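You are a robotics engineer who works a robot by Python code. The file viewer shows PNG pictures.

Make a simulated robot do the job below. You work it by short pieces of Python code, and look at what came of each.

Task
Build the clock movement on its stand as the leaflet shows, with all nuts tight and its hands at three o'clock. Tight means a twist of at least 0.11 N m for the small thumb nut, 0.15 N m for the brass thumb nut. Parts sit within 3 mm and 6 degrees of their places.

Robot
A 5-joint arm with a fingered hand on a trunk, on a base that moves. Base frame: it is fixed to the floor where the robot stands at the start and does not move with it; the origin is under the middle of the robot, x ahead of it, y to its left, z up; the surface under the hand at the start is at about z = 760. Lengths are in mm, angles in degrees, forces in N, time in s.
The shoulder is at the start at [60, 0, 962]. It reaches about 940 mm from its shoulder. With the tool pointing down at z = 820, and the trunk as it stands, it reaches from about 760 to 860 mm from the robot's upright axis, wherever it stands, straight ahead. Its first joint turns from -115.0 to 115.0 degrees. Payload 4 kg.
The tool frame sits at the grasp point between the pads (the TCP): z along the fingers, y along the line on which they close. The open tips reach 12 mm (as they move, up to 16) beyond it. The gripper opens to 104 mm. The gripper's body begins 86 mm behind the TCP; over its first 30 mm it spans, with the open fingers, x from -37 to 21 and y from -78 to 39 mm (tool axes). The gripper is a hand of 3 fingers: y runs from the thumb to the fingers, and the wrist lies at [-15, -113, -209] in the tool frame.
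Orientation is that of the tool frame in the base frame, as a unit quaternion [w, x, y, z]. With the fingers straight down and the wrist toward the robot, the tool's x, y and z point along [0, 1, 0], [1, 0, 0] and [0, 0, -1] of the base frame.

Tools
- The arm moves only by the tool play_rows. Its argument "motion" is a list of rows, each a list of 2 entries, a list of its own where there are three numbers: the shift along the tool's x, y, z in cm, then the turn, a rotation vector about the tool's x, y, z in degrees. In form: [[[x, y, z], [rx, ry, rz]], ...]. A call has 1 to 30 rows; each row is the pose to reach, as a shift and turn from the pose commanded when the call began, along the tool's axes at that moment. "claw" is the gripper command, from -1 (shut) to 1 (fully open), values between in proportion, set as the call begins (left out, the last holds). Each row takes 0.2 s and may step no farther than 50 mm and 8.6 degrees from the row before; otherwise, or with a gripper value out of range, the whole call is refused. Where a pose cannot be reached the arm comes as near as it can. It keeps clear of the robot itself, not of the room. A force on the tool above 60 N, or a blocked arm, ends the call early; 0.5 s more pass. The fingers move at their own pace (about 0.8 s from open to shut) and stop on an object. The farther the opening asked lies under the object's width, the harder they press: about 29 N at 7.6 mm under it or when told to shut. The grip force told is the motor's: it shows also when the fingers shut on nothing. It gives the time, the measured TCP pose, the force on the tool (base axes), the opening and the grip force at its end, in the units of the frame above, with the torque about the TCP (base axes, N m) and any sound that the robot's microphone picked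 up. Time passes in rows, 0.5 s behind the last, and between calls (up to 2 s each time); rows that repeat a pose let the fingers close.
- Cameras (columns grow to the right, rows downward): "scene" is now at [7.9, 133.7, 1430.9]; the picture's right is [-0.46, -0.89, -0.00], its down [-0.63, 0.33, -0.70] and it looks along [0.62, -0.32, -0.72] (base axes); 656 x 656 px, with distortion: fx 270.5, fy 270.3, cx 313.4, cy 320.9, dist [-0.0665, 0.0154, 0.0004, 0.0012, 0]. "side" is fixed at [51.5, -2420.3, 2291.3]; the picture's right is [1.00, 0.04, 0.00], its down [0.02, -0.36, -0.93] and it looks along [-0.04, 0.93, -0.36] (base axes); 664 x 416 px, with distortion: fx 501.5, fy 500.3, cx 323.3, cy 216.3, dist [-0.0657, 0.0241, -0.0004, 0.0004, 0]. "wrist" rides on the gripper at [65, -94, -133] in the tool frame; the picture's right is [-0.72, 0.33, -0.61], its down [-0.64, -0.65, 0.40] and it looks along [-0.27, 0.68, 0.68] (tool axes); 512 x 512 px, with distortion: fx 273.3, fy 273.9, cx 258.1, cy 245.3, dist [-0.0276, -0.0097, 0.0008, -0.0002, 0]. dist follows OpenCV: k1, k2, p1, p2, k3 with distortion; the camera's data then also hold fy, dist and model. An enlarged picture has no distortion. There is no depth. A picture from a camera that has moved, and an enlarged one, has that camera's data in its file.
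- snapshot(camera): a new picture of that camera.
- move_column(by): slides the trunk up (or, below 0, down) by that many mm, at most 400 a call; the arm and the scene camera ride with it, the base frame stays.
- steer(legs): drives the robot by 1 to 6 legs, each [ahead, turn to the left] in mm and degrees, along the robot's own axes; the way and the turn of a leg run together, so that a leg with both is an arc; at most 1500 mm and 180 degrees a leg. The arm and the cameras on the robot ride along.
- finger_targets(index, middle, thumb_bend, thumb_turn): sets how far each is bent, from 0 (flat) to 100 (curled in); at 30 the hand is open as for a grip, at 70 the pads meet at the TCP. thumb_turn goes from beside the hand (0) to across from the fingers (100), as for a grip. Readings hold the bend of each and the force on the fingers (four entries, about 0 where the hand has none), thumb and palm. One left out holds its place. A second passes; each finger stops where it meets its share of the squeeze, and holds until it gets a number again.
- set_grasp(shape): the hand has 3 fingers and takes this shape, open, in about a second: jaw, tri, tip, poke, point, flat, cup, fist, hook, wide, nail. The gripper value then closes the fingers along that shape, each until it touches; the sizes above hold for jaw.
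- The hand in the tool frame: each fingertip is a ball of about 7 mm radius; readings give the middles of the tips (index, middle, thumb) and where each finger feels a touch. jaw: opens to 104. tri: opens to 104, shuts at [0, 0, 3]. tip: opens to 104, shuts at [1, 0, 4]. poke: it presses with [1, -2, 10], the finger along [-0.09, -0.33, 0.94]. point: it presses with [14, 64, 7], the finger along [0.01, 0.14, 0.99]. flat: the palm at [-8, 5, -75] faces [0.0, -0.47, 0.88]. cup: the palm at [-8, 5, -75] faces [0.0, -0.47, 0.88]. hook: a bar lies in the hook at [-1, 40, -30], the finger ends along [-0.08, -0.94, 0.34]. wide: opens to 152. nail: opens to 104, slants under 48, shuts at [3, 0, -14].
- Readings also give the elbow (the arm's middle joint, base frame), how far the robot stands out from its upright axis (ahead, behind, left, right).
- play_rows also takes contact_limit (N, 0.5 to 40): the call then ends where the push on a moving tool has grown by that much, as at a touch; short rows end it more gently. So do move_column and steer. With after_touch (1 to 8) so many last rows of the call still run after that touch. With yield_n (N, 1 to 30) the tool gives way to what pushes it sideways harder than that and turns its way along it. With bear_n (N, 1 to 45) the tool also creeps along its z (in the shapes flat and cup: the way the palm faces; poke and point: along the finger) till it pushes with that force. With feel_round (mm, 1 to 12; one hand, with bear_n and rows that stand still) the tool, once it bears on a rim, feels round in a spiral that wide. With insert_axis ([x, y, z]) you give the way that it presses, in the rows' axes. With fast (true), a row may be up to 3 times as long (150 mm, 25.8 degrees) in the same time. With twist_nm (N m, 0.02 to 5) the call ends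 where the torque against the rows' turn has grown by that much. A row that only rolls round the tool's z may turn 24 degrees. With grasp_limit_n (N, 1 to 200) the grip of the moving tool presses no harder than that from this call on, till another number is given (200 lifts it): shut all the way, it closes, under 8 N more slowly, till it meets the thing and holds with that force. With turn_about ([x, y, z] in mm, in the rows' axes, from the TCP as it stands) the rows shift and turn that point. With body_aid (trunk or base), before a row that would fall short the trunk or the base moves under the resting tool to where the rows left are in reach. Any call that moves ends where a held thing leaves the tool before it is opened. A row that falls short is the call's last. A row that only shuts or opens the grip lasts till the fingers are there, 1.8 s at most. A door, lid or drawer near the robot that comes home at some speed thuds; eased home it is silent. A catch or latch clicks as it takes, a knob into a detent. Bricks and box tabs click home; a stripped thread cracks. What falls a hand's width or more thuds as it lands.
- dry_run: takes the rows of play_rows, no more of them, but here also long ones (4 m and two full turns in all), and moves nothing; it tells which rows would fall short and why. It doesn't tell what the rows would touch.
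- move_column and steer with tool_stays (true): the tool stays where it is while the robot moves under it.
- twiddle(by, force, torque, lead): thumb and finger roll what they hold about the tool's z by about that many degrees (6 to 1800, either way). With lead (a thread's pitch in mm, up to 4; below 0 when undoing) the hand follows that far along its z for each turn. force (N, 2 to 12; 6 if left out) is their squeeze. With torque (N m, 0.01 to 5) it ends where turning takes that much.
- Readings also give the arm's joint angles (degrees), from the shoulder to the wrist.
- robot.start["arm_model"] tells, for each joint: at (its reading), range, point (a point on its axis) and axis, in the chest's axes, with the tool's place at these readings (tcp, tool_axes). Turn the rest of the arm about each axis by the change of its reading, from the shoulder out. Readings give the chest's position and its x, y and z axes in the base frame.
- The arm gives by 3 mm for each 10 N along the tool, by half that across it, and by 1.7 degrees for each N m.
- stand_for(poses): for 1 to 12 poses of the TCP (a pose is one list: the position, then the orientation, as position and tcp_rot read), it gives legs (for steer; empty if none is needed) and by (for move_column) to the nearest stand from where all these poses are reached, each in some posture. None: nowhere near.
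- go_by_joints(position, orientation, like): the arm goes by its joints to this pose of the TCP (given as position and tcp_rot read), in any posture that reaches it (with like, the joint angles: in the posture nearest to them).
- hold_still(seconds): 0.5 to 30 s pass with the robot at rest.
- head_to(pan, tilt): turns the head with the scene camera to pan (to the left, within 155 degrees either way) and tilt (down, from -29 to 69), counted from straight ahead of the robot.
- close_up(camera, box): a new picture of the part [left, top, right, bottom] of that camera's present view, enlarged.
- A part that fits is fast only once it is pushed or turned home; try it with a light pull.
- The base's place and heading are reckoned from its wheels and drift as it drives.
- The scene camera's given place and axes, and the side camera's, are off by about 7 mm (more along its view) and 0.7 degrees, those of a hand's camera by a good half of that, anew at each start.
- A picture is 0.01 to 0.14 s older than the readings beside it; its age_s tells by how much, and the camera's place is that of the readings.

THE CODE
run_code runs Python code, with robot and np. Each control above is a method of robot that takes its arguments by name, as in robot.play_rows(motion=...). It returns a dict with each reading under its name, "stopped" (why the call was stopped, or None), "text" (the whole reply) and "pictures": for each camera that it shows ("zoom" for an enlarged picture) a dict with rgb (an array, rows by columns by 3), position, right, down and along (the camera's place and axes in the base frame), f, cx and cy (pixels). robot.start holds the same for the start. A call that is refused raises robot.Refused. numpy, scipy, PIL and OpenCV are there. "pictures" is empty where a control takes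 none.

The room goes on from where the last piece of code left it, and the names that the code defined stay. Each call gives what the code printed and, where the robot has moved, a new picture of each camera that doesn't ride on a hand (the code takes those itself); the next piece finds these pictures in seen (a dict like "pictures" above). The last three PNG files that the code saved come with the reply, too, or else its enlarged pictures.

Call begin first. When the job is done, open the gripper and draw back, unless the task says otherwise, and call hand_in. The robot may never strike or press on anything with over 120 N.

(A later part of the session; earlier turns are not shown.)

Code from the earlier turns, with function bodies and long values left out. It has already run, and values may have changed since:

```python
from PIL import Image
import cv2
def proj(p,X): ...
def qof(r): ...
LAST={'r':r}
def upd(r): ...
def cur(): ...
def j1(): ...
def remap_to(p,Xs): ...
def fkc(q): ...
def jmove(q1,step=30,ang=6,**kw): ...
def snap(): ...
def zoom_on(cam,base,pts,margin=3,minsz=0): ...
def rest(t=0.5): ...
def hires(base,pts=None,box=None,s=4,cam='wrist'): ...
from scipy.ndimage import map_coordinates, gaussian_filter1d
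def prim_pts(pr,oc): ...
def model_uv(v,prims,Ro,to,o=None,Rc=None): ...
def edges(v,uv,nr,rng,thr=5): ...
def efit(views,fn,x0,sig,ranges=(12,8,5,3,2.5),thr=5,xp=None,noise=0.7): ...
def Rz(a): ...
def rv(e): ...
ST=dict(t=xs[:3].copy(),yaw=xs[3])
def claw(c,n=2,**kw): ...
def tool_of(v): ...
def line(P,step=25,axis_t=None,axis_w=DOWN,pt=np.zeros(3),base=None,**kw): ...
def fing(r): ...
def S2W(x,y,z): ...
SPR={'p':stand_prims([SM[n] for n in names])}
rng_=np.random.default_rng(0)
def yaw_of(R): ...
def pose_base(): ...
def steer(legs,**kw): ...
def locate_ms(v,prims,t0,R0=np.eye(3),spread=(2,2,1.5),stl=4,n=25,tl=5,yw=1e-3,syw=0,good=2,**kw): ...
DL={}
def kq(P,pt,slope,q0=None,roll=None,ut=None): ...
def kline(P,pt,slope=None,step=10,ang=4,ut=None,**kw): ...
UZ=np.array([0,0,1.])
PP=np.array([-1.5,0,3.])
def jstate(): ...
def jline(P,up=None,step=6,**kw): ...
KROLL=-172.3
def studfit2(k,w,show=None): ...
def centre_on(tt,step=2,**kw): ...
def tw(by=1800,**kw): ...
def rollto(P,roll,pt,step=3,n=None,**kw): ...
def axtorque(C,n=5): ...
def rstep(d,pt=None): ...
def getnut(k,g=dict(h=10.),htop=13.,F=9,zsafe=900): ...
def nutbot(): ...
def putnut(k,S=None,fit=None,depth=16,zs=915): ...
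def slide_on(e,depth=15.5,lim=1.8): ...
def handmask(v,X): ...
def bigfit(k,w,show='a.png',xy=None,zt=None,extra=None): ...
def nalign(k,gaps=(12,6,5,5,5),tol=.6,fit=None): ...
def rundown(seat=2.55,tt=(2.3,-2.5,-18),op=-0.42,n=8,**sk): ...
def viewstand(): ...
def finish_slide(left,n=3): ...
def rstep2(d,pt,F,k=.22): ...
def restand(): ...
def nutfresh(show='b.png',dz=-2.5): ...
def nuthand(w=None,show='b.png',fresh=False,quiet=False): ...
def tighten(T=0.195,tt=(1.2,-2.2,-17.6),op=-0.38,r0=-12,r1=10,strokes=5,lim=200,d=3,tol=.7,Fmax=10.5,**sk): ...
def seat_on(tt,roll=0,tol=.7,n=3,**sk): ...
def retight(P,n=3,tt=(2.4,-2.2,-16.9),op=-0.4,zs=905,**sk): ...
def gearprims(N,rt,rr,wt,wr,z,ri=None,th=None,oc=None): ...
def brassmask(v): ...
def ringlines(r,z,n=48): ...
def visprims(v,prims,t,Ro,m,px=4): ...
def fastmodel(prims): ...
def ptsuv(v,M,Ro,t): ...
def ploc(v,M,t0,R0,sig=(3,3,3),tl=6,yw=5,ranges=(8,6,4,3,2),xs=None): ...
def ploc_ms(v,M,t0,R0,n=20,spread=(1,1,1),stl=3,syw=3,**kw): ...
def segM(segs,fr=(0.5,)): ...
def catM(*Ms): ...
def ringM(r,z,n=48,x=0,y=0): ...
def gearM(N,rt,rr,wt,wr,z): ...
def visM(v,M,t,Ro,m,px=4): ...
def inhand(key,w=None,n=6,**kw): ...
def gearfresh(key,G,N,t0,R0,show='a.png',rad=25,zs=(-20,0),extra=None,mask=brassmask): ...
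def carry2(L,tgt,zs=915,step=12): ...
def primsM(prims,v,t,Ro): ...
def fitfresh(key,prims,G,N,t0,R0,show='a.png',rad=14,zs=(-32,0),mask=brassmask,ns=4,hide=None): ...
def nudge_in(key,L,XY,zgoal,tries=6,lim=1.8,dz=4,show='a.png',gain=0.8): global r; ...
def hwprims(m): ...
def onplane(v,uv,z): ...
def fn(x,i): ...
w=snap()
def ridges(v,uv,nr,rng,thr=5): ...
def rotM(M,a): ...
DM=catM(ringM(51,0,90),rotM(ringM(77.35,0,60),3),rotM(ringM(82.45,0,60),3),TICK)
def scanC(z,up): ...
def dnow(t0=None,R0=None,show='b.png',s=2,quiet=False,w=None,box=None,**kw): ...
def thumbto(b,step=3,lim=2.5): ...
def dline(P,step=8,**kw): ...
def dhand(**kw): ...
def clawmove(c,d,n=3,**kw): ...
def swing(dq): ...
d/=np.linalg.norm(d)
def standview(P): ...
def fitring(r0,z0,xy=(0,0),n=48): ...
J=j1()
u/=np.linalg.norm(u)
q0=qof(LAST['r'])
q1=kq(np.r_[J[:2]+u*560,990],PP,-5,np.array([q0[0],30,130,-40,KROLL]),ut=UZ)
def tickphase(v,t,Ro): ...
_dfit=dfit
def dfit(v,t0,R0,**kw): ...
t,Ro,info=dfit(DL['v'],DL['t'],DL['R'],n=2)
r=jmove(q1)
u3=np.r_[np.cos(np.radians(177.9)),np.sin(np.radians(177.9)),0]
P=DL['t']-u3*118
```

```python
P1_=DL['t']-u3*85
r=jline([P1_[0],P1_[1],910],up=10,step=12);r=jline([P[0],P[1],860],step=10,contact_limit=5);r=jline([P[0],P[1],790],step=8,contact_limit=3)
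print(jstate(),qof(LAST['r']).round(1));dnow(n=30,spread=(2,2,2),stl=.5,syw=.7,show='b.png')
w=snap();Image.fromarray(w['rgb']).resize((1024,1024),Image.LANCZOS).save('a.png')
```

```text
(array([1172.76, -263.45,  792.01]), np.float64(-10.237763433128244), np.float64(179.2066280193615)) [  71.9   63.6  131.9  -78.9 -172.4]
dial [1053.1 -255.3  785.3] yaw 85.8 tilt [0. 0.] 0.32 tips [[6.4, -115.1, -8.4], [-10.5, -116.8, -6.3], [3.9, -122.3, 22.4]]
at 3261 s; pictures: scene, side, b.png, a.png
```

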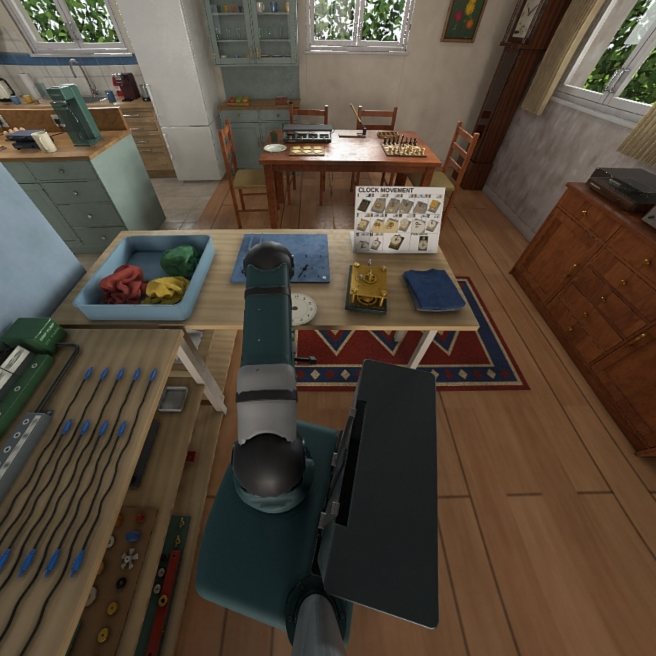

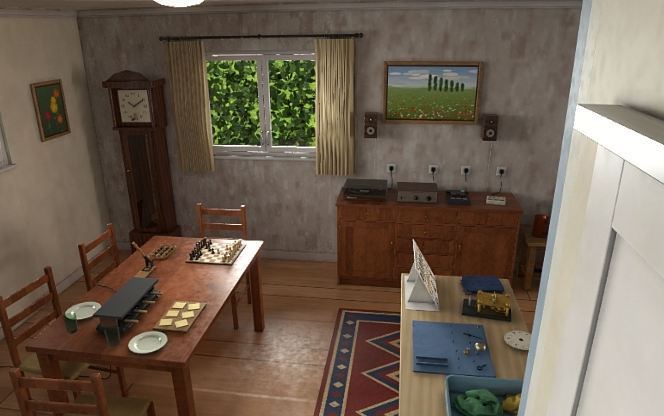

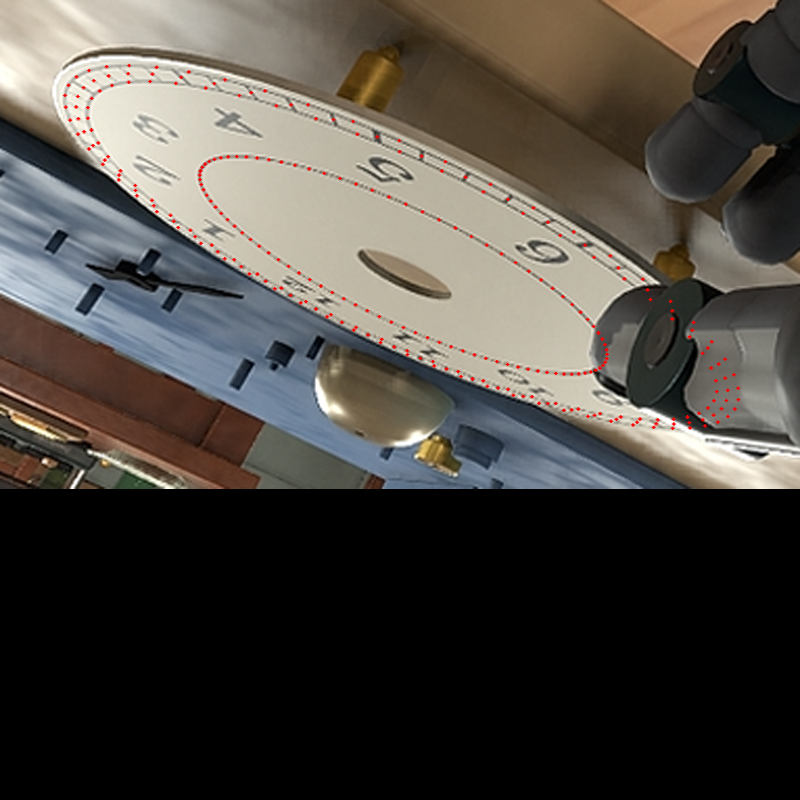

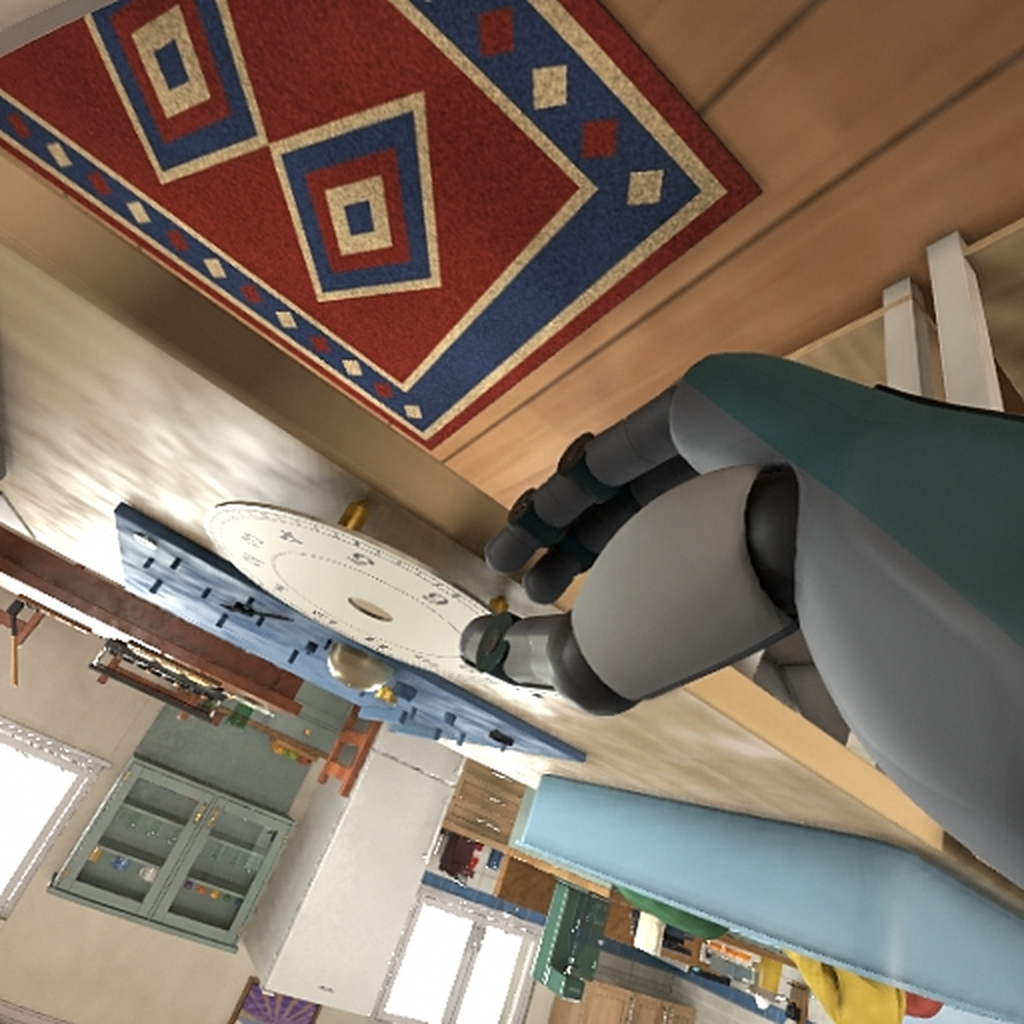

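```python
_edges=edges
def edges(v,uv,nr,rng,thr=5): return ridges(v,uv,nr,rng,thr) if v.get('ridge') else _edges(v,uv,nr,rng,thr)
FEET=[(40,-45),(-40,-45),(0,55)];FL=19.;DT=3.
def dprims(oc):
    P=[('far',0,0,0,85,50,105),('near',0,0,-DT,85,40,70),('circ',0,0,0,12,24)]
    for f_ in FEET[:2]: P+=[('cyl',f_[0],f_[1],5,-DT-FL+1.5,-DT-FL+8,5)]
    Pp,Tt=zip(*[prim_pts(q,oc) for q in P]);return np.vstack(Pp),np.vstack(Tt)
def handfree(v,M,t,Ro):
    uv=proj(v,t+M[0]@Ro.T);p,R=tool_of(v);T=np.array(LAST['r']['fingertips'])[2];o=v['position'];X=t+M[0]@Ro.T;d=X-o;d/=np.linalg.norm(d,axis=1)[:,None];ok=np.ones(len(X),bool)
    for c,rad in [(T,7.8),(T+[0,-6,-9],9),(T+[0,-12,-19],12.5),(T+[0,-17,-32],11.5),(T+[0,-22,-45],14),(np.array([-3,-28,-72]),28)]:
        ok&=np.linalg.norm(np.cross(p+R@c-o,d),axis=1)>rad
    return M[0][ok],M[1][ok]
def dfit2(v,t0,R0,n=10,spread=(1,1,.7),stl=.7,syw=.7,sig=(5,5,4),tl=4,yw=3,ranges=(8,5,3,2)):
    vr=dict(v);vr['ridge']=True;oc=R0.T@(v['position']-t0)
    Ms=[handfree(v,DM,t0,R0),handfree(v,dprims(oc),t0,R0)];views=[vr,v];xp=np.r_[t0,0,0,0];best=None
    fn=lambda x,i:ptsuv(v,Ms[i],rv(x[3:])@R0,x[:3])
    for k in range(n):
        try: x,info=efit(views,fn,xp+rng_.normal(size=6)*np.r_[spread,stl,stl,syw]*(k>0),np.r_[sig,tl,tl,yw],ranges=ranges if k%2==0 else ranges[1:],xp=xp)
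        except Exception: continue
        S=[]
        for i in range(2):
            uv,nr=fn(x,i);e,ok=edges(views[i],uv,nr,4,8);S.append(ok*np.exp(-.5*(((uv-e)*nr).sum(1)/.8)**2))
        s=np.concatenate(S).mean()
        if best is None or s>best[0]: best=(s,x,info)
    s,x,info=best;info['score']=round(float(s),3);info['uv']=np.vstack([fn(x,i)[0] for i in range(2)]);return x[:3],rv(x[3:])@R0,info
def dlow(t0=None,R0=None,show='b.png',w=None,quiet=False,**kw):
    t0=DL['t'] if t0 is None else t0;R0=DL['R'] if R0 is None else R0
    w=snap() if w is None else w;v=hires(w,[t0+R0@[88*np.cos(a),88*np.sin(a),0] for a in np.arange(0,6.28,.3)]+[t0+R0@[f_[0],f_[1],-34] for f_ in FEET],s=4)
    t,Ro,info=dfit2(v,t0,R0,**kw);p,R=tool_of(v);B=(p+np.array(LAST['r']['fingertips'])@R.T-t)@Ro
    if info['score']>.35: DL.update(t=t,R=Ro,tt=R.T@(t-p),Rt=R.T@Ro,B=B,w=w,v=v,pp=(p+R@PP-t)@Ro)
    if not quiet: print('dial' if info['score']>.35 else 'BAD',t.round(1),'yaw %.1f'%yaw_of(Ro),'tilt',np.degrees(np.arcsin(Ro[:2,2])).round(1),info['score'],tickphase(v,t,Ro)[0],'tips',B.round(1).tolist(),'up %.1f'%-jstate()[1])
    if show:
        im=v['rgb'].copy()
        for q in info['uv']: cv2.circle(im,(int(round(q[0])),int(round(q[1]))),1,(255,0,0),-1)
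        Image.fromarray(im).save(show)
    return info['score']
dlow(n=20)
```

```text
dial [1053.  -255.4  785.3] yaw 85.8 tilt [0.1 0. ] 0.642 0 tips [[6.6, -115.2, -8.3], [-10.4, -116.9, -6.2], [4.0, -122.4, 22.5]] up 10.2
at 3261 s; pictures: b.png
```

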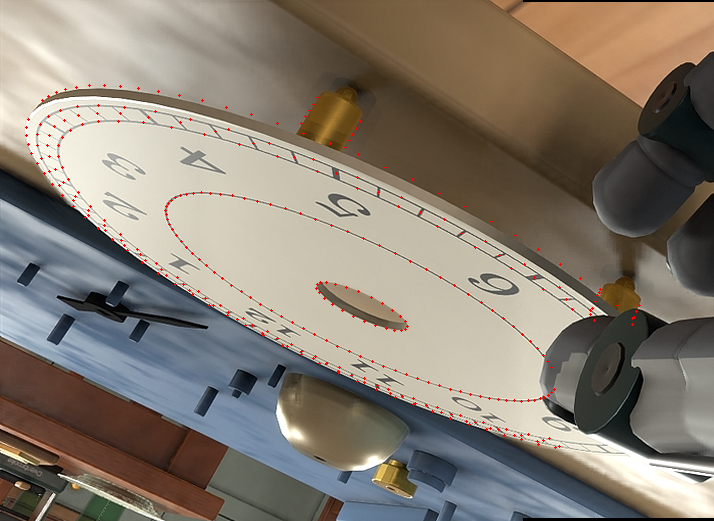

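```python
DT=2.;dlow(n=10,show=None)
w=DL['w'];F0=DL['t']+DL['R']@[40,-45,0];v=zoom_on('wrist',w,[F0+[0,0,-28],F0+[0,0,-2]],margin=10,minsz=86)
oc=v['position']-F0;e1=np.array([-oc[1],oc[0],0]);e1/=np.linalg.norm(e1);sc=20
A,Z=np.meshgrid(np.arange(-15,15,1/sc),np.arange(2,-32,-1/sc));im=remap_to(v,F0+A[...,None]*e1+Z[...,None]*np.array([0,0,1.])).astype(np.uint8).copy()
for z_ in range(0,-32,-2): cv2.line(im,(0,int((2-z_)*sc)),(40,int((2-z_)*sc)),(255,0,0),1);cv2.putText(im,str(z_),(42,int((2-z_)*sc)+4),0,.45,(255,255,0))
for a in(-5,-2.5,0,2.5,5): cv2.line(im,(int((a+15)*sc),0),(int((a+15)*sc),680),(255,0,0),1)
Image.fromarray(im).save('a.png');print('elev',np.degrees(np.arctan2(oc[2]+20,np.hypot(*oc[:2]))))
```

```text
dial [1053.1 -255.4  785.3] yaw 85.8 tilt [0.1 0. ] 0.671 0 tips [[6.5, -115.1, -8.4], [-10.5, -116.8, -6.3], [4.0, -122.3, 22.5]] up 10.2
elev 21.78371433531596
at 3261 s; pictures: a.png
```

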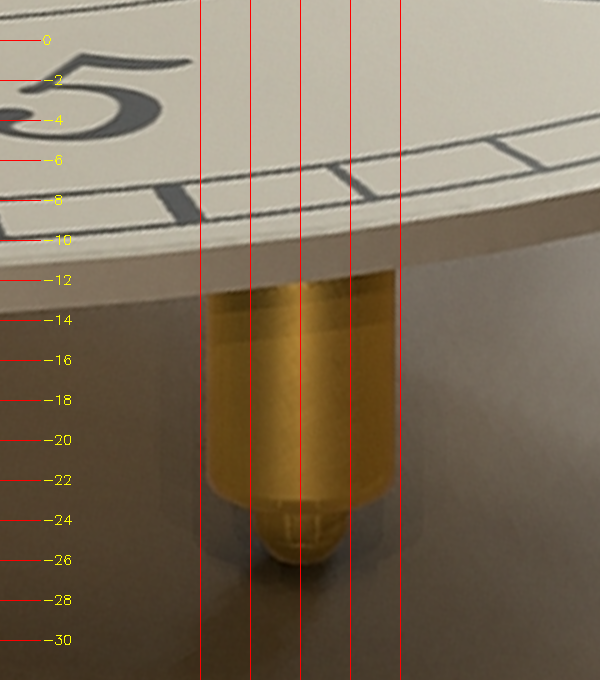

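```python
def dprims(oc):
    P=[('far',0,0,0,85,50,105),('near',0,0,-DT,85,40,70),('circ',0,0,0,12,24)]
    for f_ in FEET[:2]: P+=[('cyl',f_[0],f_[1],4.7,-20.5,-14,5)]
    Pp,Tt=zip(*[prim_pts(q,oc) for q in P]);return np.vstack(Pp),np.vstack(Tt)
r=claw(-0.79,3);fing(r)
def pinchmid(): B=DL['B'];return (B[0]+B[1])/4+B[2]/2
def dto(b,step=4,lim=2,up=None):
    d=DL['R']@(np.array(b,float)-pinchmid());return jline(jstate()[0]+d,up,step=step,contact_limit=lim)
dlow(show=None);aa=np.radians(3.4)
r=dto([100*np.sin(aa),-100*np.cos(aa),-1]);dlow(show=None)
r=dto([93*np.sin(aa),-93*np.cos(aa),-1]);dlow(show=None)
r=dto([71*np.sin(aa),-71*np.cos(aa),-1],step=1.5,lim=1.6);fing(r);dlow()
```

```text
w 10.0 gf 0.0 ff [0.0, 0.0, 0.0, 0.1, 0.0, 0.0] tips [[5.7, 12.3, 3.8], [-10.8, 11.6, 3.8], [-0.3, -11.9, 2.3]] F [-0.4, 0.7, 0.0] M [-0.01, -0.02, 0.04] []
dial [1053.  -255.3  785.5] yaw 85.8 tilt [-0. -0.] 0.71 0 tips [[5.7, -116.5, -6.3], [-10.5, -118.0, -3.6], [3.0, -122.5, 17.8]] up 10.1
dial [1054.  -256.3  785.1] yaw 85.8 tilt [-0.1  0. ] 0.686 0 tips [[11.9, -96.6, -13.2], [-4.3, -97.8, -10.6], [9.3, -102.4, 12.1]] up 10.3
dial [1052.6 -255.5  785.3] yaw 85.7 tilt [-0.  0.] 0.705 0 tips [[11.2, -90.2, -14.6], [-5.1, -91.4, -12.1], [8.5, -95.9, 10.7]] up 10.3
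STOP: stopped in row 15: the force on the tool changed by as much as was asked; the commanded pose now lies on the row's line, as far along as the tool got
  w 10.9 gf 0.0 ff [0.0, 1.6, 0.1, 0.1, 0.0, 0.1] tips [[5.7, 12.3, 3.8], [-10.8, 11.6, 3.8], [-0.2, -13.1, 2.7]] F [1.0, 0.5, 0.8] M [-0.01, -0.01, 0.05] [('touch', [None, [-12.1, 24.7, 3.0], None])]
dial [1054.9 -256.2  785. ] yaw 85.7 tilt [-0.  -0.1] 0.719 0 tips [[9.5, -70.0, -14.7], [-6.7, -71.1, -12.1], [7.0, -75.8, 10.6]] up 10.2
at 3268 s; pictures: scene, side, b.png
```

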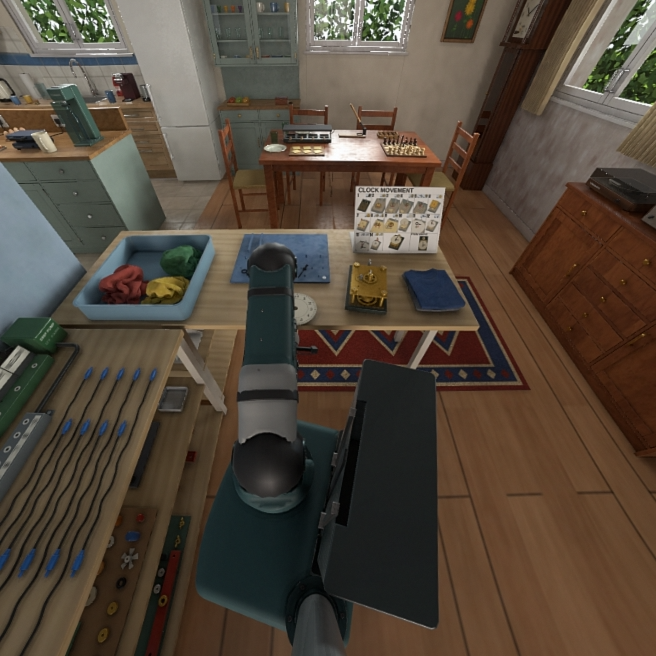

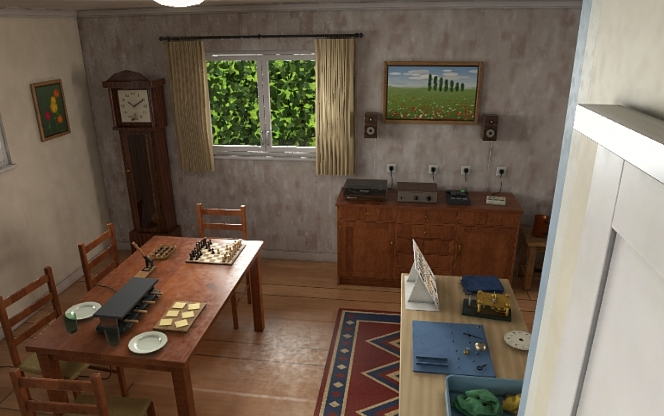

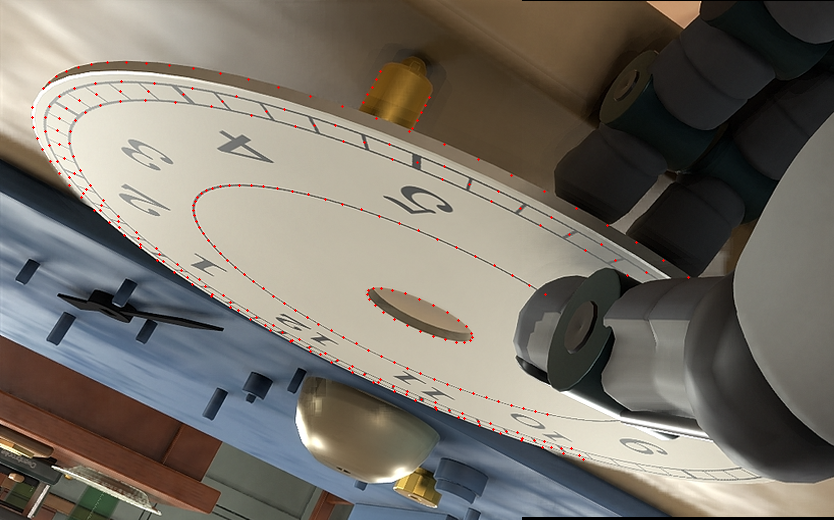

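```python
r=jline(jstate()[0]+[0.6,0,0.8],step=1);r=claw(-1,6,grasp_limit_n=200);fing(r);dlow(show=None)
def dhl(**kw):
    p,R=cur();return dlow(p+R@DL['tt'],R@DL['Rt'],**kw)
for k in range(3):
    r=jline(jstate()[0]+[0,0,3],step=1,contact_limit=10);fing(r);dlow(n=16,stl=1.2,spread=(1,1,1.5))
```

```text
w 0.3 gf 28.7 ff [17.7, 9.8, 0.0, 0.1, 26.2, 0.1] tips [[6.3, 3.3, 4.4], [-11.1, 5.6, 3.5], [0.6, -7.4, 1.8]] F [-0.4, 0.6, 0.2] M [0.02, -0.08, 0.01] [('touch', [[5.6, -1.1, 4.7], [-12.7, 1.2, 5.3], [0.3, -3.0, 1.0]])]
dial [1053.7 -255.8  785.9] yaw 85.1 tilt [0.1 0.4] 0.707 0 tips [[11.7, -70.4, -6.3], [-5.8, -72.2, -6.7], [7.5, -75.1, 4.4]] up 10.1
  w 0.3 gf 29.0 ff [18.0, 9.5, 0.1, 0.0, 26.3, 0.0] tips [[6.3, 3.3, 4.4], [-11.1, 5.6, 3.5], [0.6, -7.4, 1.8]] F [-0.5, -0.4, -1.3] M [0.04, -0.09, 0.0] [('touch', [[5.9, -1.2, 3.3], [-11.4, 1.0, 5.0], [-0.2, -3.2, 0.5]])]
BAD [1049.3 -256.5  785.8] yaw 86.6 tilt [0.9 0.4] 0.244 1 tips [[9.6, -75.4, -2.3], [-7.9, -76.8, -2.8], [5.3, -79.9, 8.4]] up 10.0
  w 0.3 gf 29.2 ff [18.8, 9.7, 0.0, 0.1, 27.2, 0.1] tips [[6.3, 3.3, 4.4], [-11.1, 5.6, 3.5], [0.6, -7.4, 1.8]] F [-0.1, 0.2, -1.4] M [0.03, -0.12, 0.04] [('touch', [[5.9, -0.7, 4.0], [-12.7, 1.3, 5.1], [0.5, -3.6, 0.7]])]
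BAD [1049.2 -255.9  786.3] yaw 84.3 tilt [2. 0.] 0.114 0 tips [[14.3, -76.0, 2.1], [-3.1, -78.1, 1.8], [10.2, -80.4, 13.0]] up 9.9
  w 0.3 gf 28.5 ff [18.8, 9.7, 0.1, 0.0, 27.1, 0.0] tips [[6.3, 3.3, 4.4], [-11.1, 5.6, 3.5], [0.6, -7.4, 1.8]] F [-0.2, -0.3, -0.5] M [-0.01, -0.08, 0.0] [('touch', [[5.9, -0.9, 3.8], [-11.6, 1.6, 5.8], [1.4, -3.7, 0.4]])]
BAD [1054.7 -257.6  789.1] yaw 85.9 tilt [ 0.4 -1.2] 0.121 -1 tips [[12.2, -70.9, 0.2], [-5.4, -72.4, 0.3], [8.2, -75.6, 11.0]] up 10.3
at 3273 s; pictures: scene, side, b.png
```

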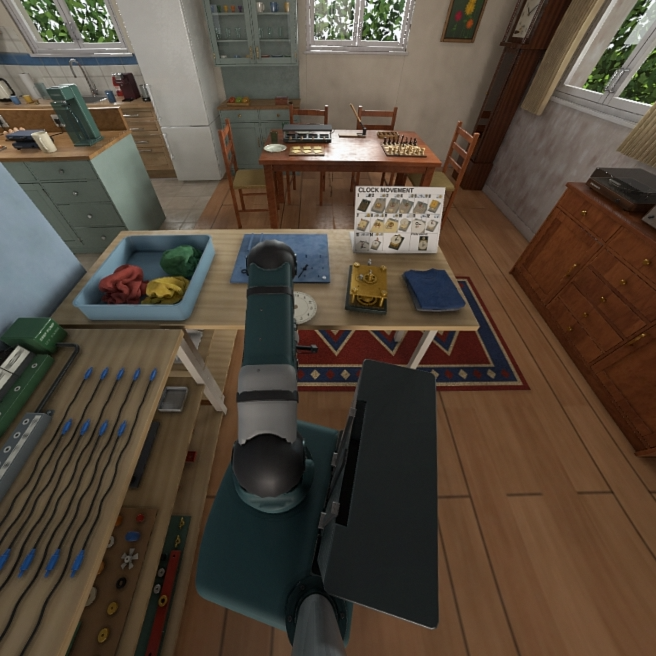

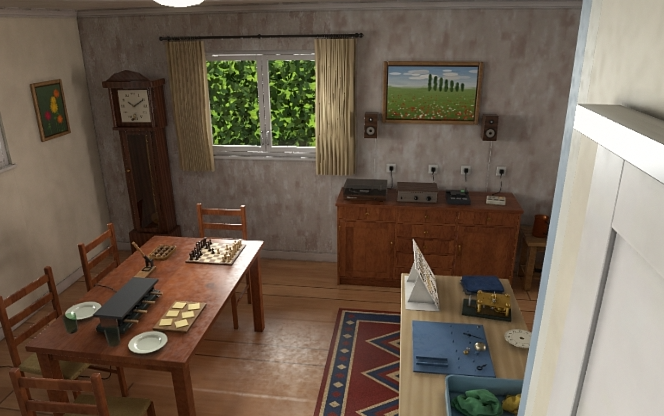

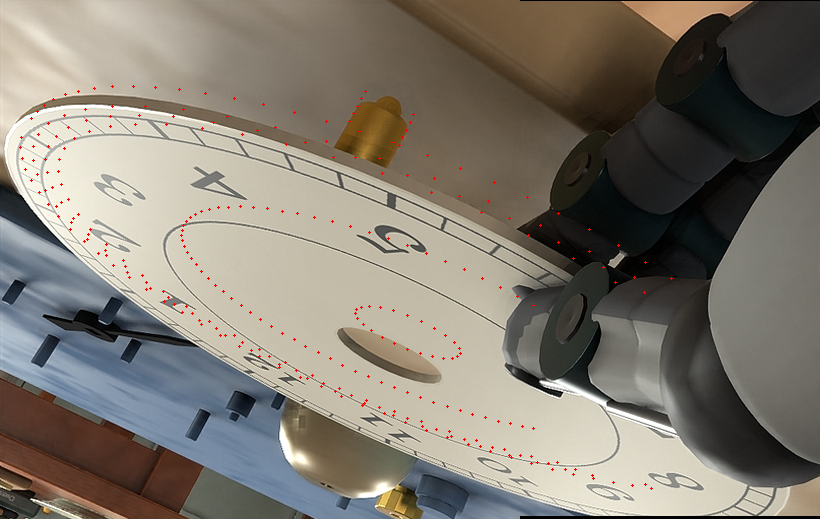

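```python
dhl(n=20,stl=1.2);fing(rest(3));dhl(n=8);print(DL['tt'],DL['Rt'].round(3))
```

```text
dial [1052.7 -256.6  795.4] yaw 85.3 tilt [-0.4  1.2] 0.393 -2 tips [[12.2, -72.8, -6.8], [-5.3, -74.5, -7.4], [7.9, -77.7, 3.8]] up 10.3
  w 0.3 gf 28.7 ff [19.4, 8.3, 0.0, 0.0, 26.3, 0.1] tips [[7.1, 3.9, 4.1], [-9.9, 5.1, 4.0], [0.9, -6.7, 1.8]] F [-0.1, 0.8, -1.0] M [0.03, -0.13, 0.02] [('touch', [[7.5, -0.2, 4.7], [-10.1, 0.5, 4.0], [0.5, -2.3, 2.1]])]
BAD [1052.6 -255.9  796.6] yaw 85.1 tilt [-0.7  2.7] 0.179 2 tips [[12.8, -73.0, -9.2], [-4.2, -74.1, -9.0], [7.8, -77.7, 1.3]] up 10.2
[-1.54 11.2  77.71] [[ 0.99  0.07 -0.1 ]
 [-0.12  0.18 -0.98]
 [-0.05  0.98  0.19]]
at 3276 s; pictures: scene, side, b.png
```

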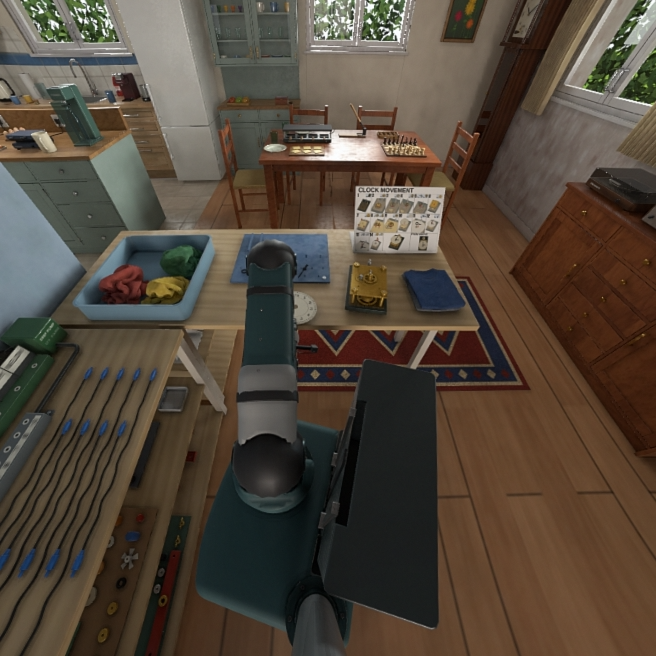

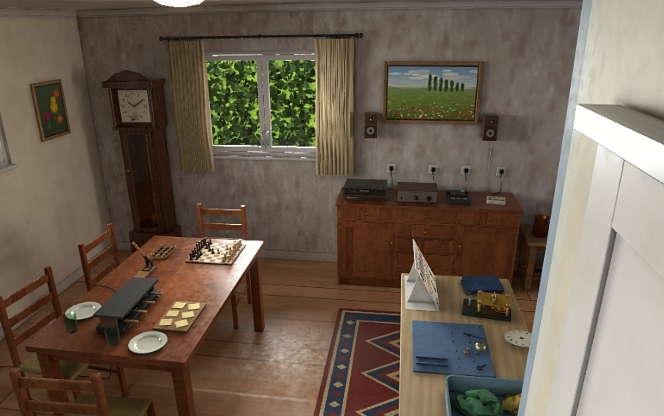

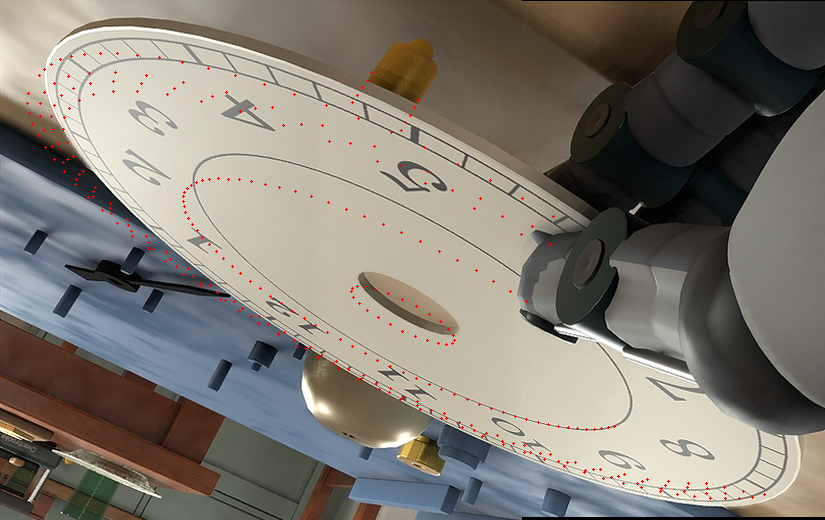

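```python
from scipy.optimize import minimize
def dcoarse(v,t0,R0,piv,n=1500,sa=(4,5,2.5),st=1.5):
    g=v['rgb'].astype(np.float32).mean(2);gb=cv2.GaussianBlur(g,(0,0),.8);cl=cv2.morphologyEx(gb,cv2.MORPH_CLOSE,np.ones((5,5),np.uint8))
    rid=((cl-gb)>0.08*cl)&(cl>90);dr=cv2.distanceTransform((~rid).astype(np.uint8),cv2.DIST_L2,3)
    ed=cv2.Canny(cv2.GaussianBlur(v['rgb'],(0,0),1),30,70)>0;de=cv2.distanceTransform((~ed).astype(np.uint8),cv2.DIST_L2,3)
    oc=R0.T@(v['position']-t0);A=handfree(v,catM(ringM(51,0,60),ringM(77.35,0,40),ringM(82.45,0,40)),t0,R0)[0];B=handfree(v,catM(dprims(oc),ringM(12,0,24)),t0,R0)[0];X=np.vstack([A,B]);na=len(A)
    def pose(x): Q=R0@rv(x[3:])@R0.T;return piv+Q@(t0-piv)+x[:3],Q@R0
    def cost(x,sg=4):
        t,Ro=pose(x);uv=proj(v,t+X@Ro.T);d=np.r_[map_coordinates(dr,uv[:na,::-1].T,order=1,mode='constant',cval=30),map_coordinates(de,uv[na:,::-1].T,order=1,mode='constant',cval=30)]
        return np.mean(d**2/(d**2+sg**2))
    S=[rng_.normal(size=6)*np.r_[st,st,st*.6,sa]*(k>0) for k in range(n)];c=[cost(x) for x in S];out=[]
    for i in np.argsort(c)[:5]:
        s=minimize(lambda x:cost(x,2.5),S[i],method='Nelder-Mead',options=dict(maxfev=350,initial_simplex=S[i]+np.vstack([np.zeros(6),np.eye(6)*.7])));out.append((s.fun,s.x))
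    out.sort(key=lambda a:a[0]);return [pose(x) for f_,x in out[:3]]
def dlow(t0=None,R0=None,show='b.png',w=None,quiet=False,good=.55,**kw):
    t0=DL['t'] if t0 is None else t0;R0=DL['R'] if R0 is None else R0
    w=snap() if w is None else w;v=hires(w,[t0+R0@[88*np.cos(a),88*np.sin(a),z_] for a in np.arange(0,6.28,.3) for z_ in(-10,10)]+[t0+R0@[f_[0],f_[1],-36] for f_ in FEET],s=4);p,R=tool_of(v)
    t,Ro,info=dfit2(v,t0,R0,n=4)
    if info['score']<good:
        for t1,R1 in dcoarse(v,t0,R0,p+R@PP):
            c=dfit2(v,t1,R1,n=4)
            if c[2]['score']>info['score']: t,Ro,info=c
            if info['score']>good: break
    j=tickphase(v,t,Ro)[0]
    if j and info['score']>.45: Ro=Ro@Rz(6*j);t,Ro,info=dfit2(v,t,Ro,n=3)
    B=(p+np.array(LAST['r']['fingertips'])@R.T-t)@Ro;ok=info['score']>.45
    if ok: DL.update(t=t,R=Ro,tt=R.T@(t-p),Rt=R.T@Ro,B=B,w=w,v=v,pp=(p+R@PP-t)@Ro)
    n_=R.T@Ro[:,2]
    if not quiet: print('dial' if ok else 'BAD',t.round(1),'yaw %.1f'%yaw_of(Ro),'tilt',np.degrees(np.arcsin(Ro[:2,2])).round(1),info['score'],j,'tips',B.round(1).tolist(),'up %.1f'%-jstate()[1],'droop %.1f xrel %.1f'%tuple(np.degrees(np.arcsin(n_[[2,0]]))))
    if show:
        im=v['rgb'].copy()
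        for q in info['uv']: cv2.circle(im,(int(round(q[0])),int(round(q[1]))),1,(255,0,0),-1)
        Image.fromarray(im).save(show)
    return ok
import time;t_=time.time();dhl();print(time.time()-t_)
for k in range(3): fing(rest(3));dhl()
```

```text
dial [1054.8 -255.2  794.7] yaw 85.2 tilt [-0.1  5.5] 0.771 0 tips [[11.9, -71.0, -6.2], [-5.1, -72.0, -6.9], [6.3, -75.6, 4.0]] up 10.2 droop 10.5 xrel -1.7
11.41616702079773
  w 0.3 gf 29.5 ff [19.4, 8.2, 0.0, 0.0, 26.4, 0.0] tips [[7.1, 3.9, 4.1], [-9.9, 5.1, 4.0], [0.9, -6.7, 1.8]] F [0.4, 0.7, -2.3] M [0.04, -0.11, 0.0] [('touch', [[6.6, -0.1, 5.0], [-9.9, 0.5, 4.0], [0.9, -1.4, 2.1]])]
dial [1054.8 -255.2  794.7] yaw 85.2 tilt [-0.1  5.5] 0.773 0 tips [[11.9, -71.0, -6.2], [-5.1, -72.0, -6.9], [6.3, -75.6, 4.0]] up 10.2 droop 10.6 xrel -1.7
  w 0.3 gf 28.7 ff [19.3, 8.4, 0.0, 0.0, 26.5, 0.1] tips [[7.1, 3.9, 4.1], [-9.9, 5.1, 4.0], [0.9, -6.7, 1.8]] F [-0.3, 0.0, -1.4] M [0.0, -0.12, -0.03] [('touch', [[7.2, -0.6, 5.6], [-9.8, 0.2, 4.5], [1.2, -1.4, 2.5]])]
dial [1054.8 -255.2  794.6] yaw 85.2 tilt [-0.1  5.5] 0.777 0 tips [[11.9, -71.0, -6.2], [-5.1, -72.0, -6.9], [6.3, -75.6, 4.0]] up 10.2 droop 10.5 xrel -1.7
  w 0.3 gf 28.6 ff [21.1, 7.8, 0.0, 0.0, 27.5, 0.0] tips [[5.9, 3.8, 3.0], [-11.2, 4.8, 3.9], [-0.5, -6.5, 1.4]] F [-0.1, 0.2, -1.7] M [0.0, -0.12, -0.01] [('touch', [[6.2, -0.2, 5.0], [-12.0, 0.3, 3.3], [1.0, -2.9, 1.7]])]
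dial [1054.9 -256.4  795.1] yaw 85.3 tilt [0.1 5.2] 0.77 0 tips [[11.8, -72.0, -6.4], [-5.3, -72.1, -6.6], [6.0, -75.8, 3.7]] up 10.2 droop 10.3 xrel -2.0
at 3285 s; pictures: scene, side, b.png
```

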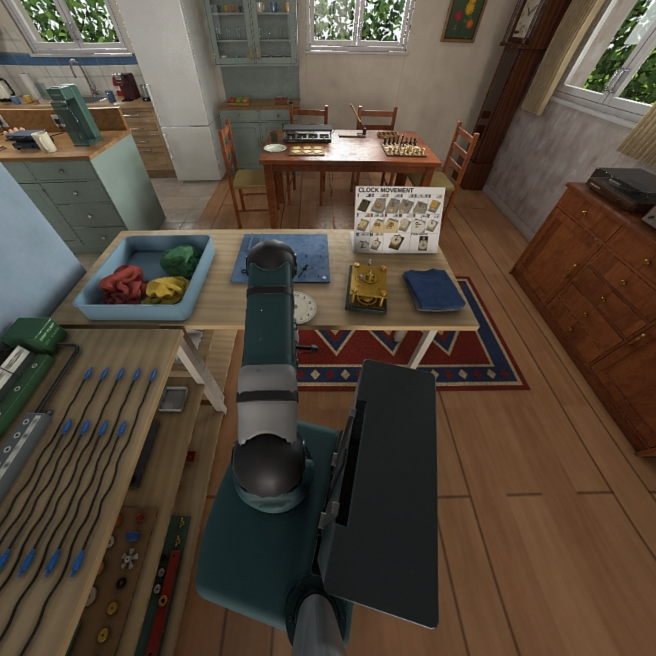

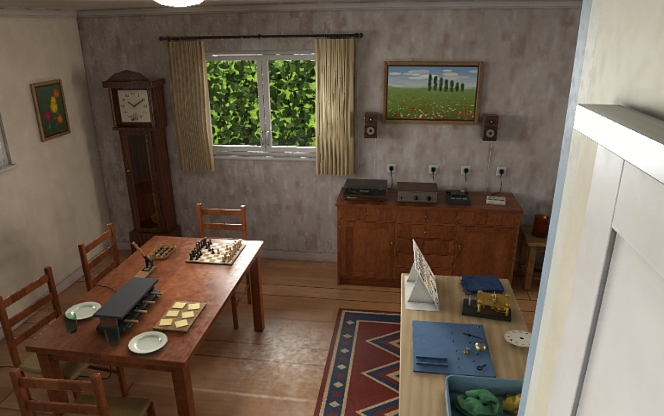

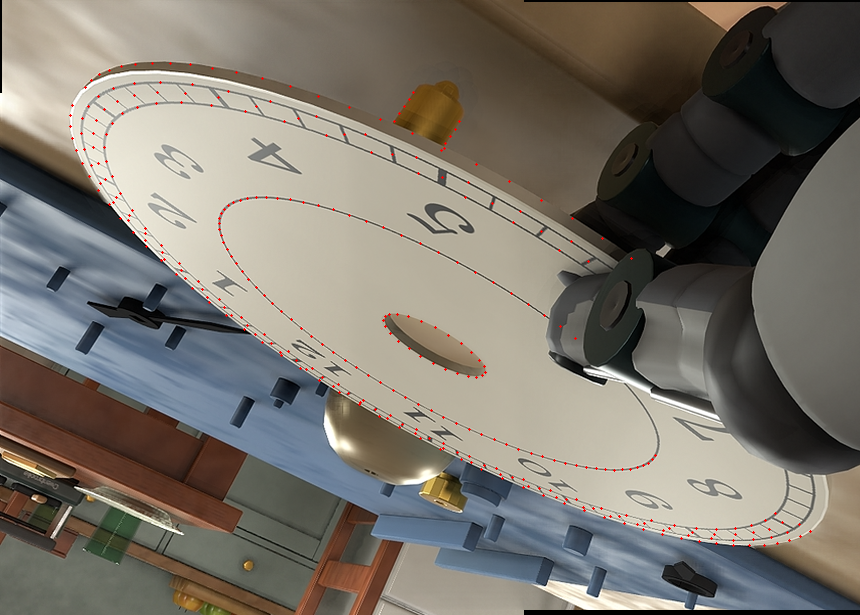

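```python
def dmove(P,up=None,step=6,pt=None,**kw):
    c=DL['tt'] if pt is None else DL['tt']+DL['Rt']@np.array(pt,float);up=-jstate()[1] if up is None else up
    return kline(np.array(P,float),c,-up,step=step,ut=UZ,**kw)
r=dmove([1040,-256,830],step=5);fing(r)
r=dmove([995,-256,945],step=7);fing(r);dhl(show=None)
r=steer([[-244,0]]);fing(r);print(pose_base(),j1());dhl()
w=DL['w'];Image.fromarray(w['rgb']).resize((1024,1024),Image.LANCZOS).save('a.png')
```

```text
w 0.3 gf 29.8 ff [21.0, 7.9, 0.0, 0.1, 27.5, 0.1] tips [[5.9, 3.8, 3.0], [-11.2, 4.8, 3.9], [-0.5, -6.5, 1.4]] F [0.1, 0.6, -1.0] M [-0.02, -0.11, 0.01] [('touch', [[5.8, 0.0, 4.8], [-12.4, -0.1, 3.7], [0.1, -2.9, 0.5]])]
  w 0.3 gf 28.9 ff [20.9, 8.1, 0.0, 0.1, 27.6, 0.0] tips [[6.3, 3.6, 3.3], [-11.2, 4.8, 3.9], [-0.5, -6.5, 1.4]] F [-0.6, 0.2, -1.4] M [0.02, -0.13, -0.02] [('touch', [[5.1, -0.6, 4.6], [-12.5, 0.9, 4.3], [-0.1, -2.8, 0.9]])]
dial [ 994.1 -256.8  944.1] yaw 84.8 tilt [0.2 3.8] 0.776 0 tips [[12.3, -71.7, -6.2], [-5.3, -72.2, -6.4], [6.2, -75.8, 3.7]] up 10.1 droop 10.0 xrel -2.9
  w 0.3 gf 29.0 ff [20.9, 8.1, 0.0, 0.0, 27.6, 0.1] tips [[6.3, 3.6, 3.3], [-11.2, 4.8, 3.9], [-0.5, -6.5, 1.4]] F [0.2, -0.6, -1.0] M [-0.02, -0.12, -0.03] [('touch', [[5.0, -0.3, 5.0], [-11.1, 1.0, 3.7], [0.1, -2.7, 1.3]])]
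[1737.1   49.9 -103.9] [1723.52  -16.22 1095.84]
dial [1055.1  -21.9  943.2] yaw 85.2 tilt [0.2 3.7] 0.761 0 tips [[12.3, -71.7, -6.2], [-5.3, -72.2, -6.4], [6.3, -75.8, 3.7]] up 10.1 droop 10.1 xrel -3.0
at 3293 s; pictures: scene, side, b.png, a.png
```

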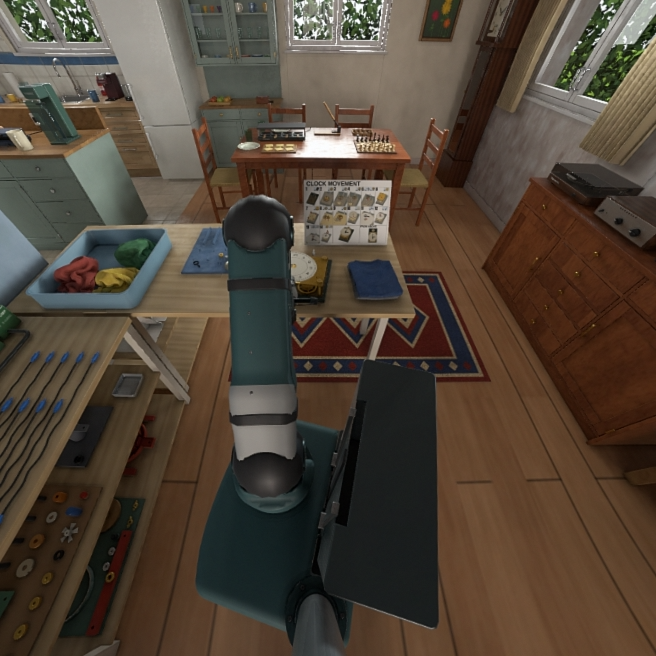

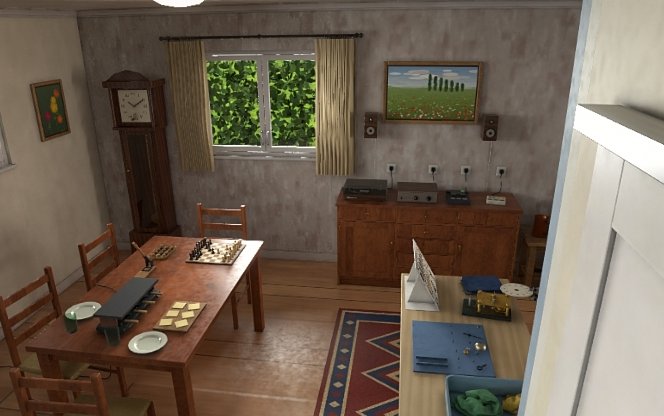

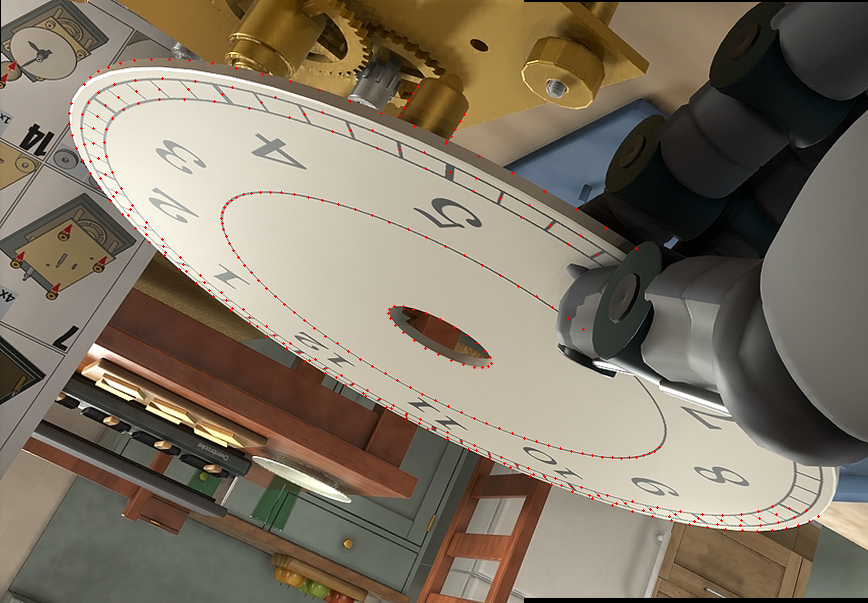

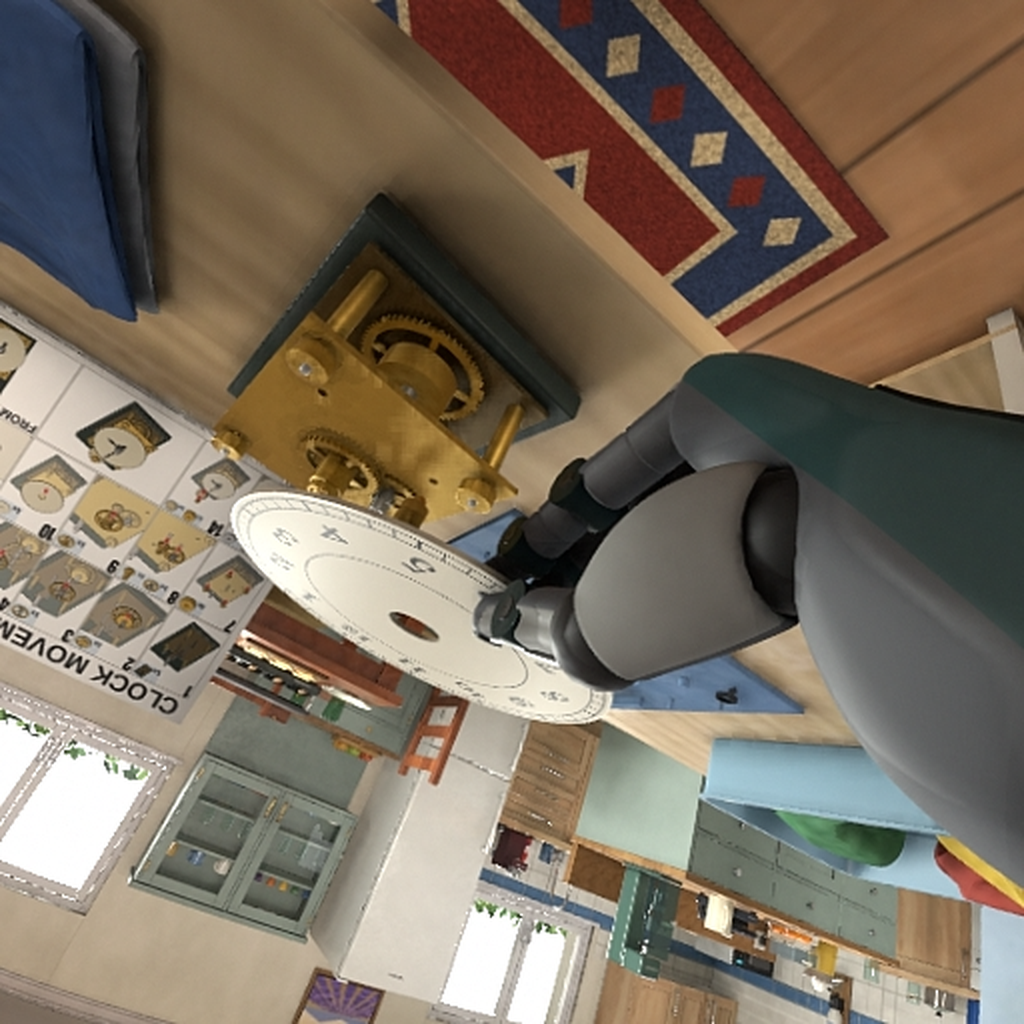

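```python
print(SPR['old'])
SL=[('circ',40,-45,59.8,2.88,12),('circ',-40,-45,59.8,2.88,12),('line',(-70,-90,59.8),(70,-90,59.8),24),('line',(-70,-90,55.8),(70,-90,55.8),24),
    ('line',(70,-90,59.8),(70,60,59.8),24),('cyl',55,-75,6,6,40,10),('cyl',-55,-75,6,6,40,10),('cyl',55,-75,2.45,73.5,75.2,2),('cyl',-55,-75,2.45,73.5,75.2,2)]
w=DL['w'];v=hires(w,[S2W(a,b,z) for a in(-80,80) for b in(-110,90) for z in(0,76)],s=3)
t,Ro,info=locate_ms(v,SL,ST['t'],Rz(ST['yaw']),n=40,spread=(4,4,1),stl=0,syw=1,tl=.1,yw=2,sig=(8,8,2),ranges=(12,8,5,3,2));print(t-ST['t'],yaw_of(Ro)-ST['yaw'],info['score'])
uv,_=model_uv(v,SPR['old'],Ro,t);im=v['rgb'].copy()
for q in info['uv']: cv2.circle(im,(int(round(q[0])),int(round(q[1]))),1,(255,0,0),-1)
for q in uv: cv2.circle(im,(int(round(q[0])),int(round(q[1]))),1,(0,255,0),-1)
Image.fromarray(im).resize((im.shape[1]*3//2,im.shape[0]*3//2),Image.LANCZOS).save('a.png')
```

```text
[('cyl', -55, -75, 5.95, 4, 50, 10), ('cyl', -55, -75, 2.47, 63, 71, 3), ('circ', -55, -75, 55.8, 5.95, 12), ('near', -55, -75, 0, 5.95, 5, 60), ('cyl', -55, 75, 5.95, 4, 50, 10), ('cyl', -55, 75, 2.47, 63, 71, 3), ('circ', -55, 75, 55.8, 5.95, 12), ('near', -55, 75, 0, 5.95, 5, 60), ('cyl', 55, -75, 5.95, 4, 50, 10), ('cyl', 55, -75, 2.47, 63, 71, 3), ('circ', 55, -75, 55.8, 5.95, 12), ('near', 55, -75, 0, 5.95, 5, 60), ('cyl', 55, 75, 5.95, 4, 50, 10), ('cyl', 55, 75, 2.47, 63, 71, 3), ('circ', 55, 75, 55.8, 5.95, 12), ('near', 55, 75, 0, 5.95, 5, 60), ('line', (-69.95, -89.95, 0), (69.95, -89.95, 0), 20), ('line', (69.95, -89.95, 0), (69.95, 89.95, 0), 20), ('line', (69.95, 89.95, 0), (-69.95, 89.95, 0), 20), ('line', (-69.95, 89.95, 0), (-69.95, -89.95, 0), 20), ('cyl', 0.1, 126.4, 6, 4, 45, 8), ('cyl', 0, 0, 3.47, 57, 86, 10), ('circ', 0, -46, 23.700000000000003,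 23.9, 24), ('near', 0, -46, 6.800000000000004, 33.7, 20, 90), ('circ', 0, 0, 31.3, 27.7, 30), ('circ', 28.5, 28.6, 37.8, 21.84, 24), ('circ', -0.85, 46.0, 44.8, 14.9, 24)]
[-2.34 -2.69 -1.64] 0.533352130456791 0.79
at 3293 s; pictures: a.png
```

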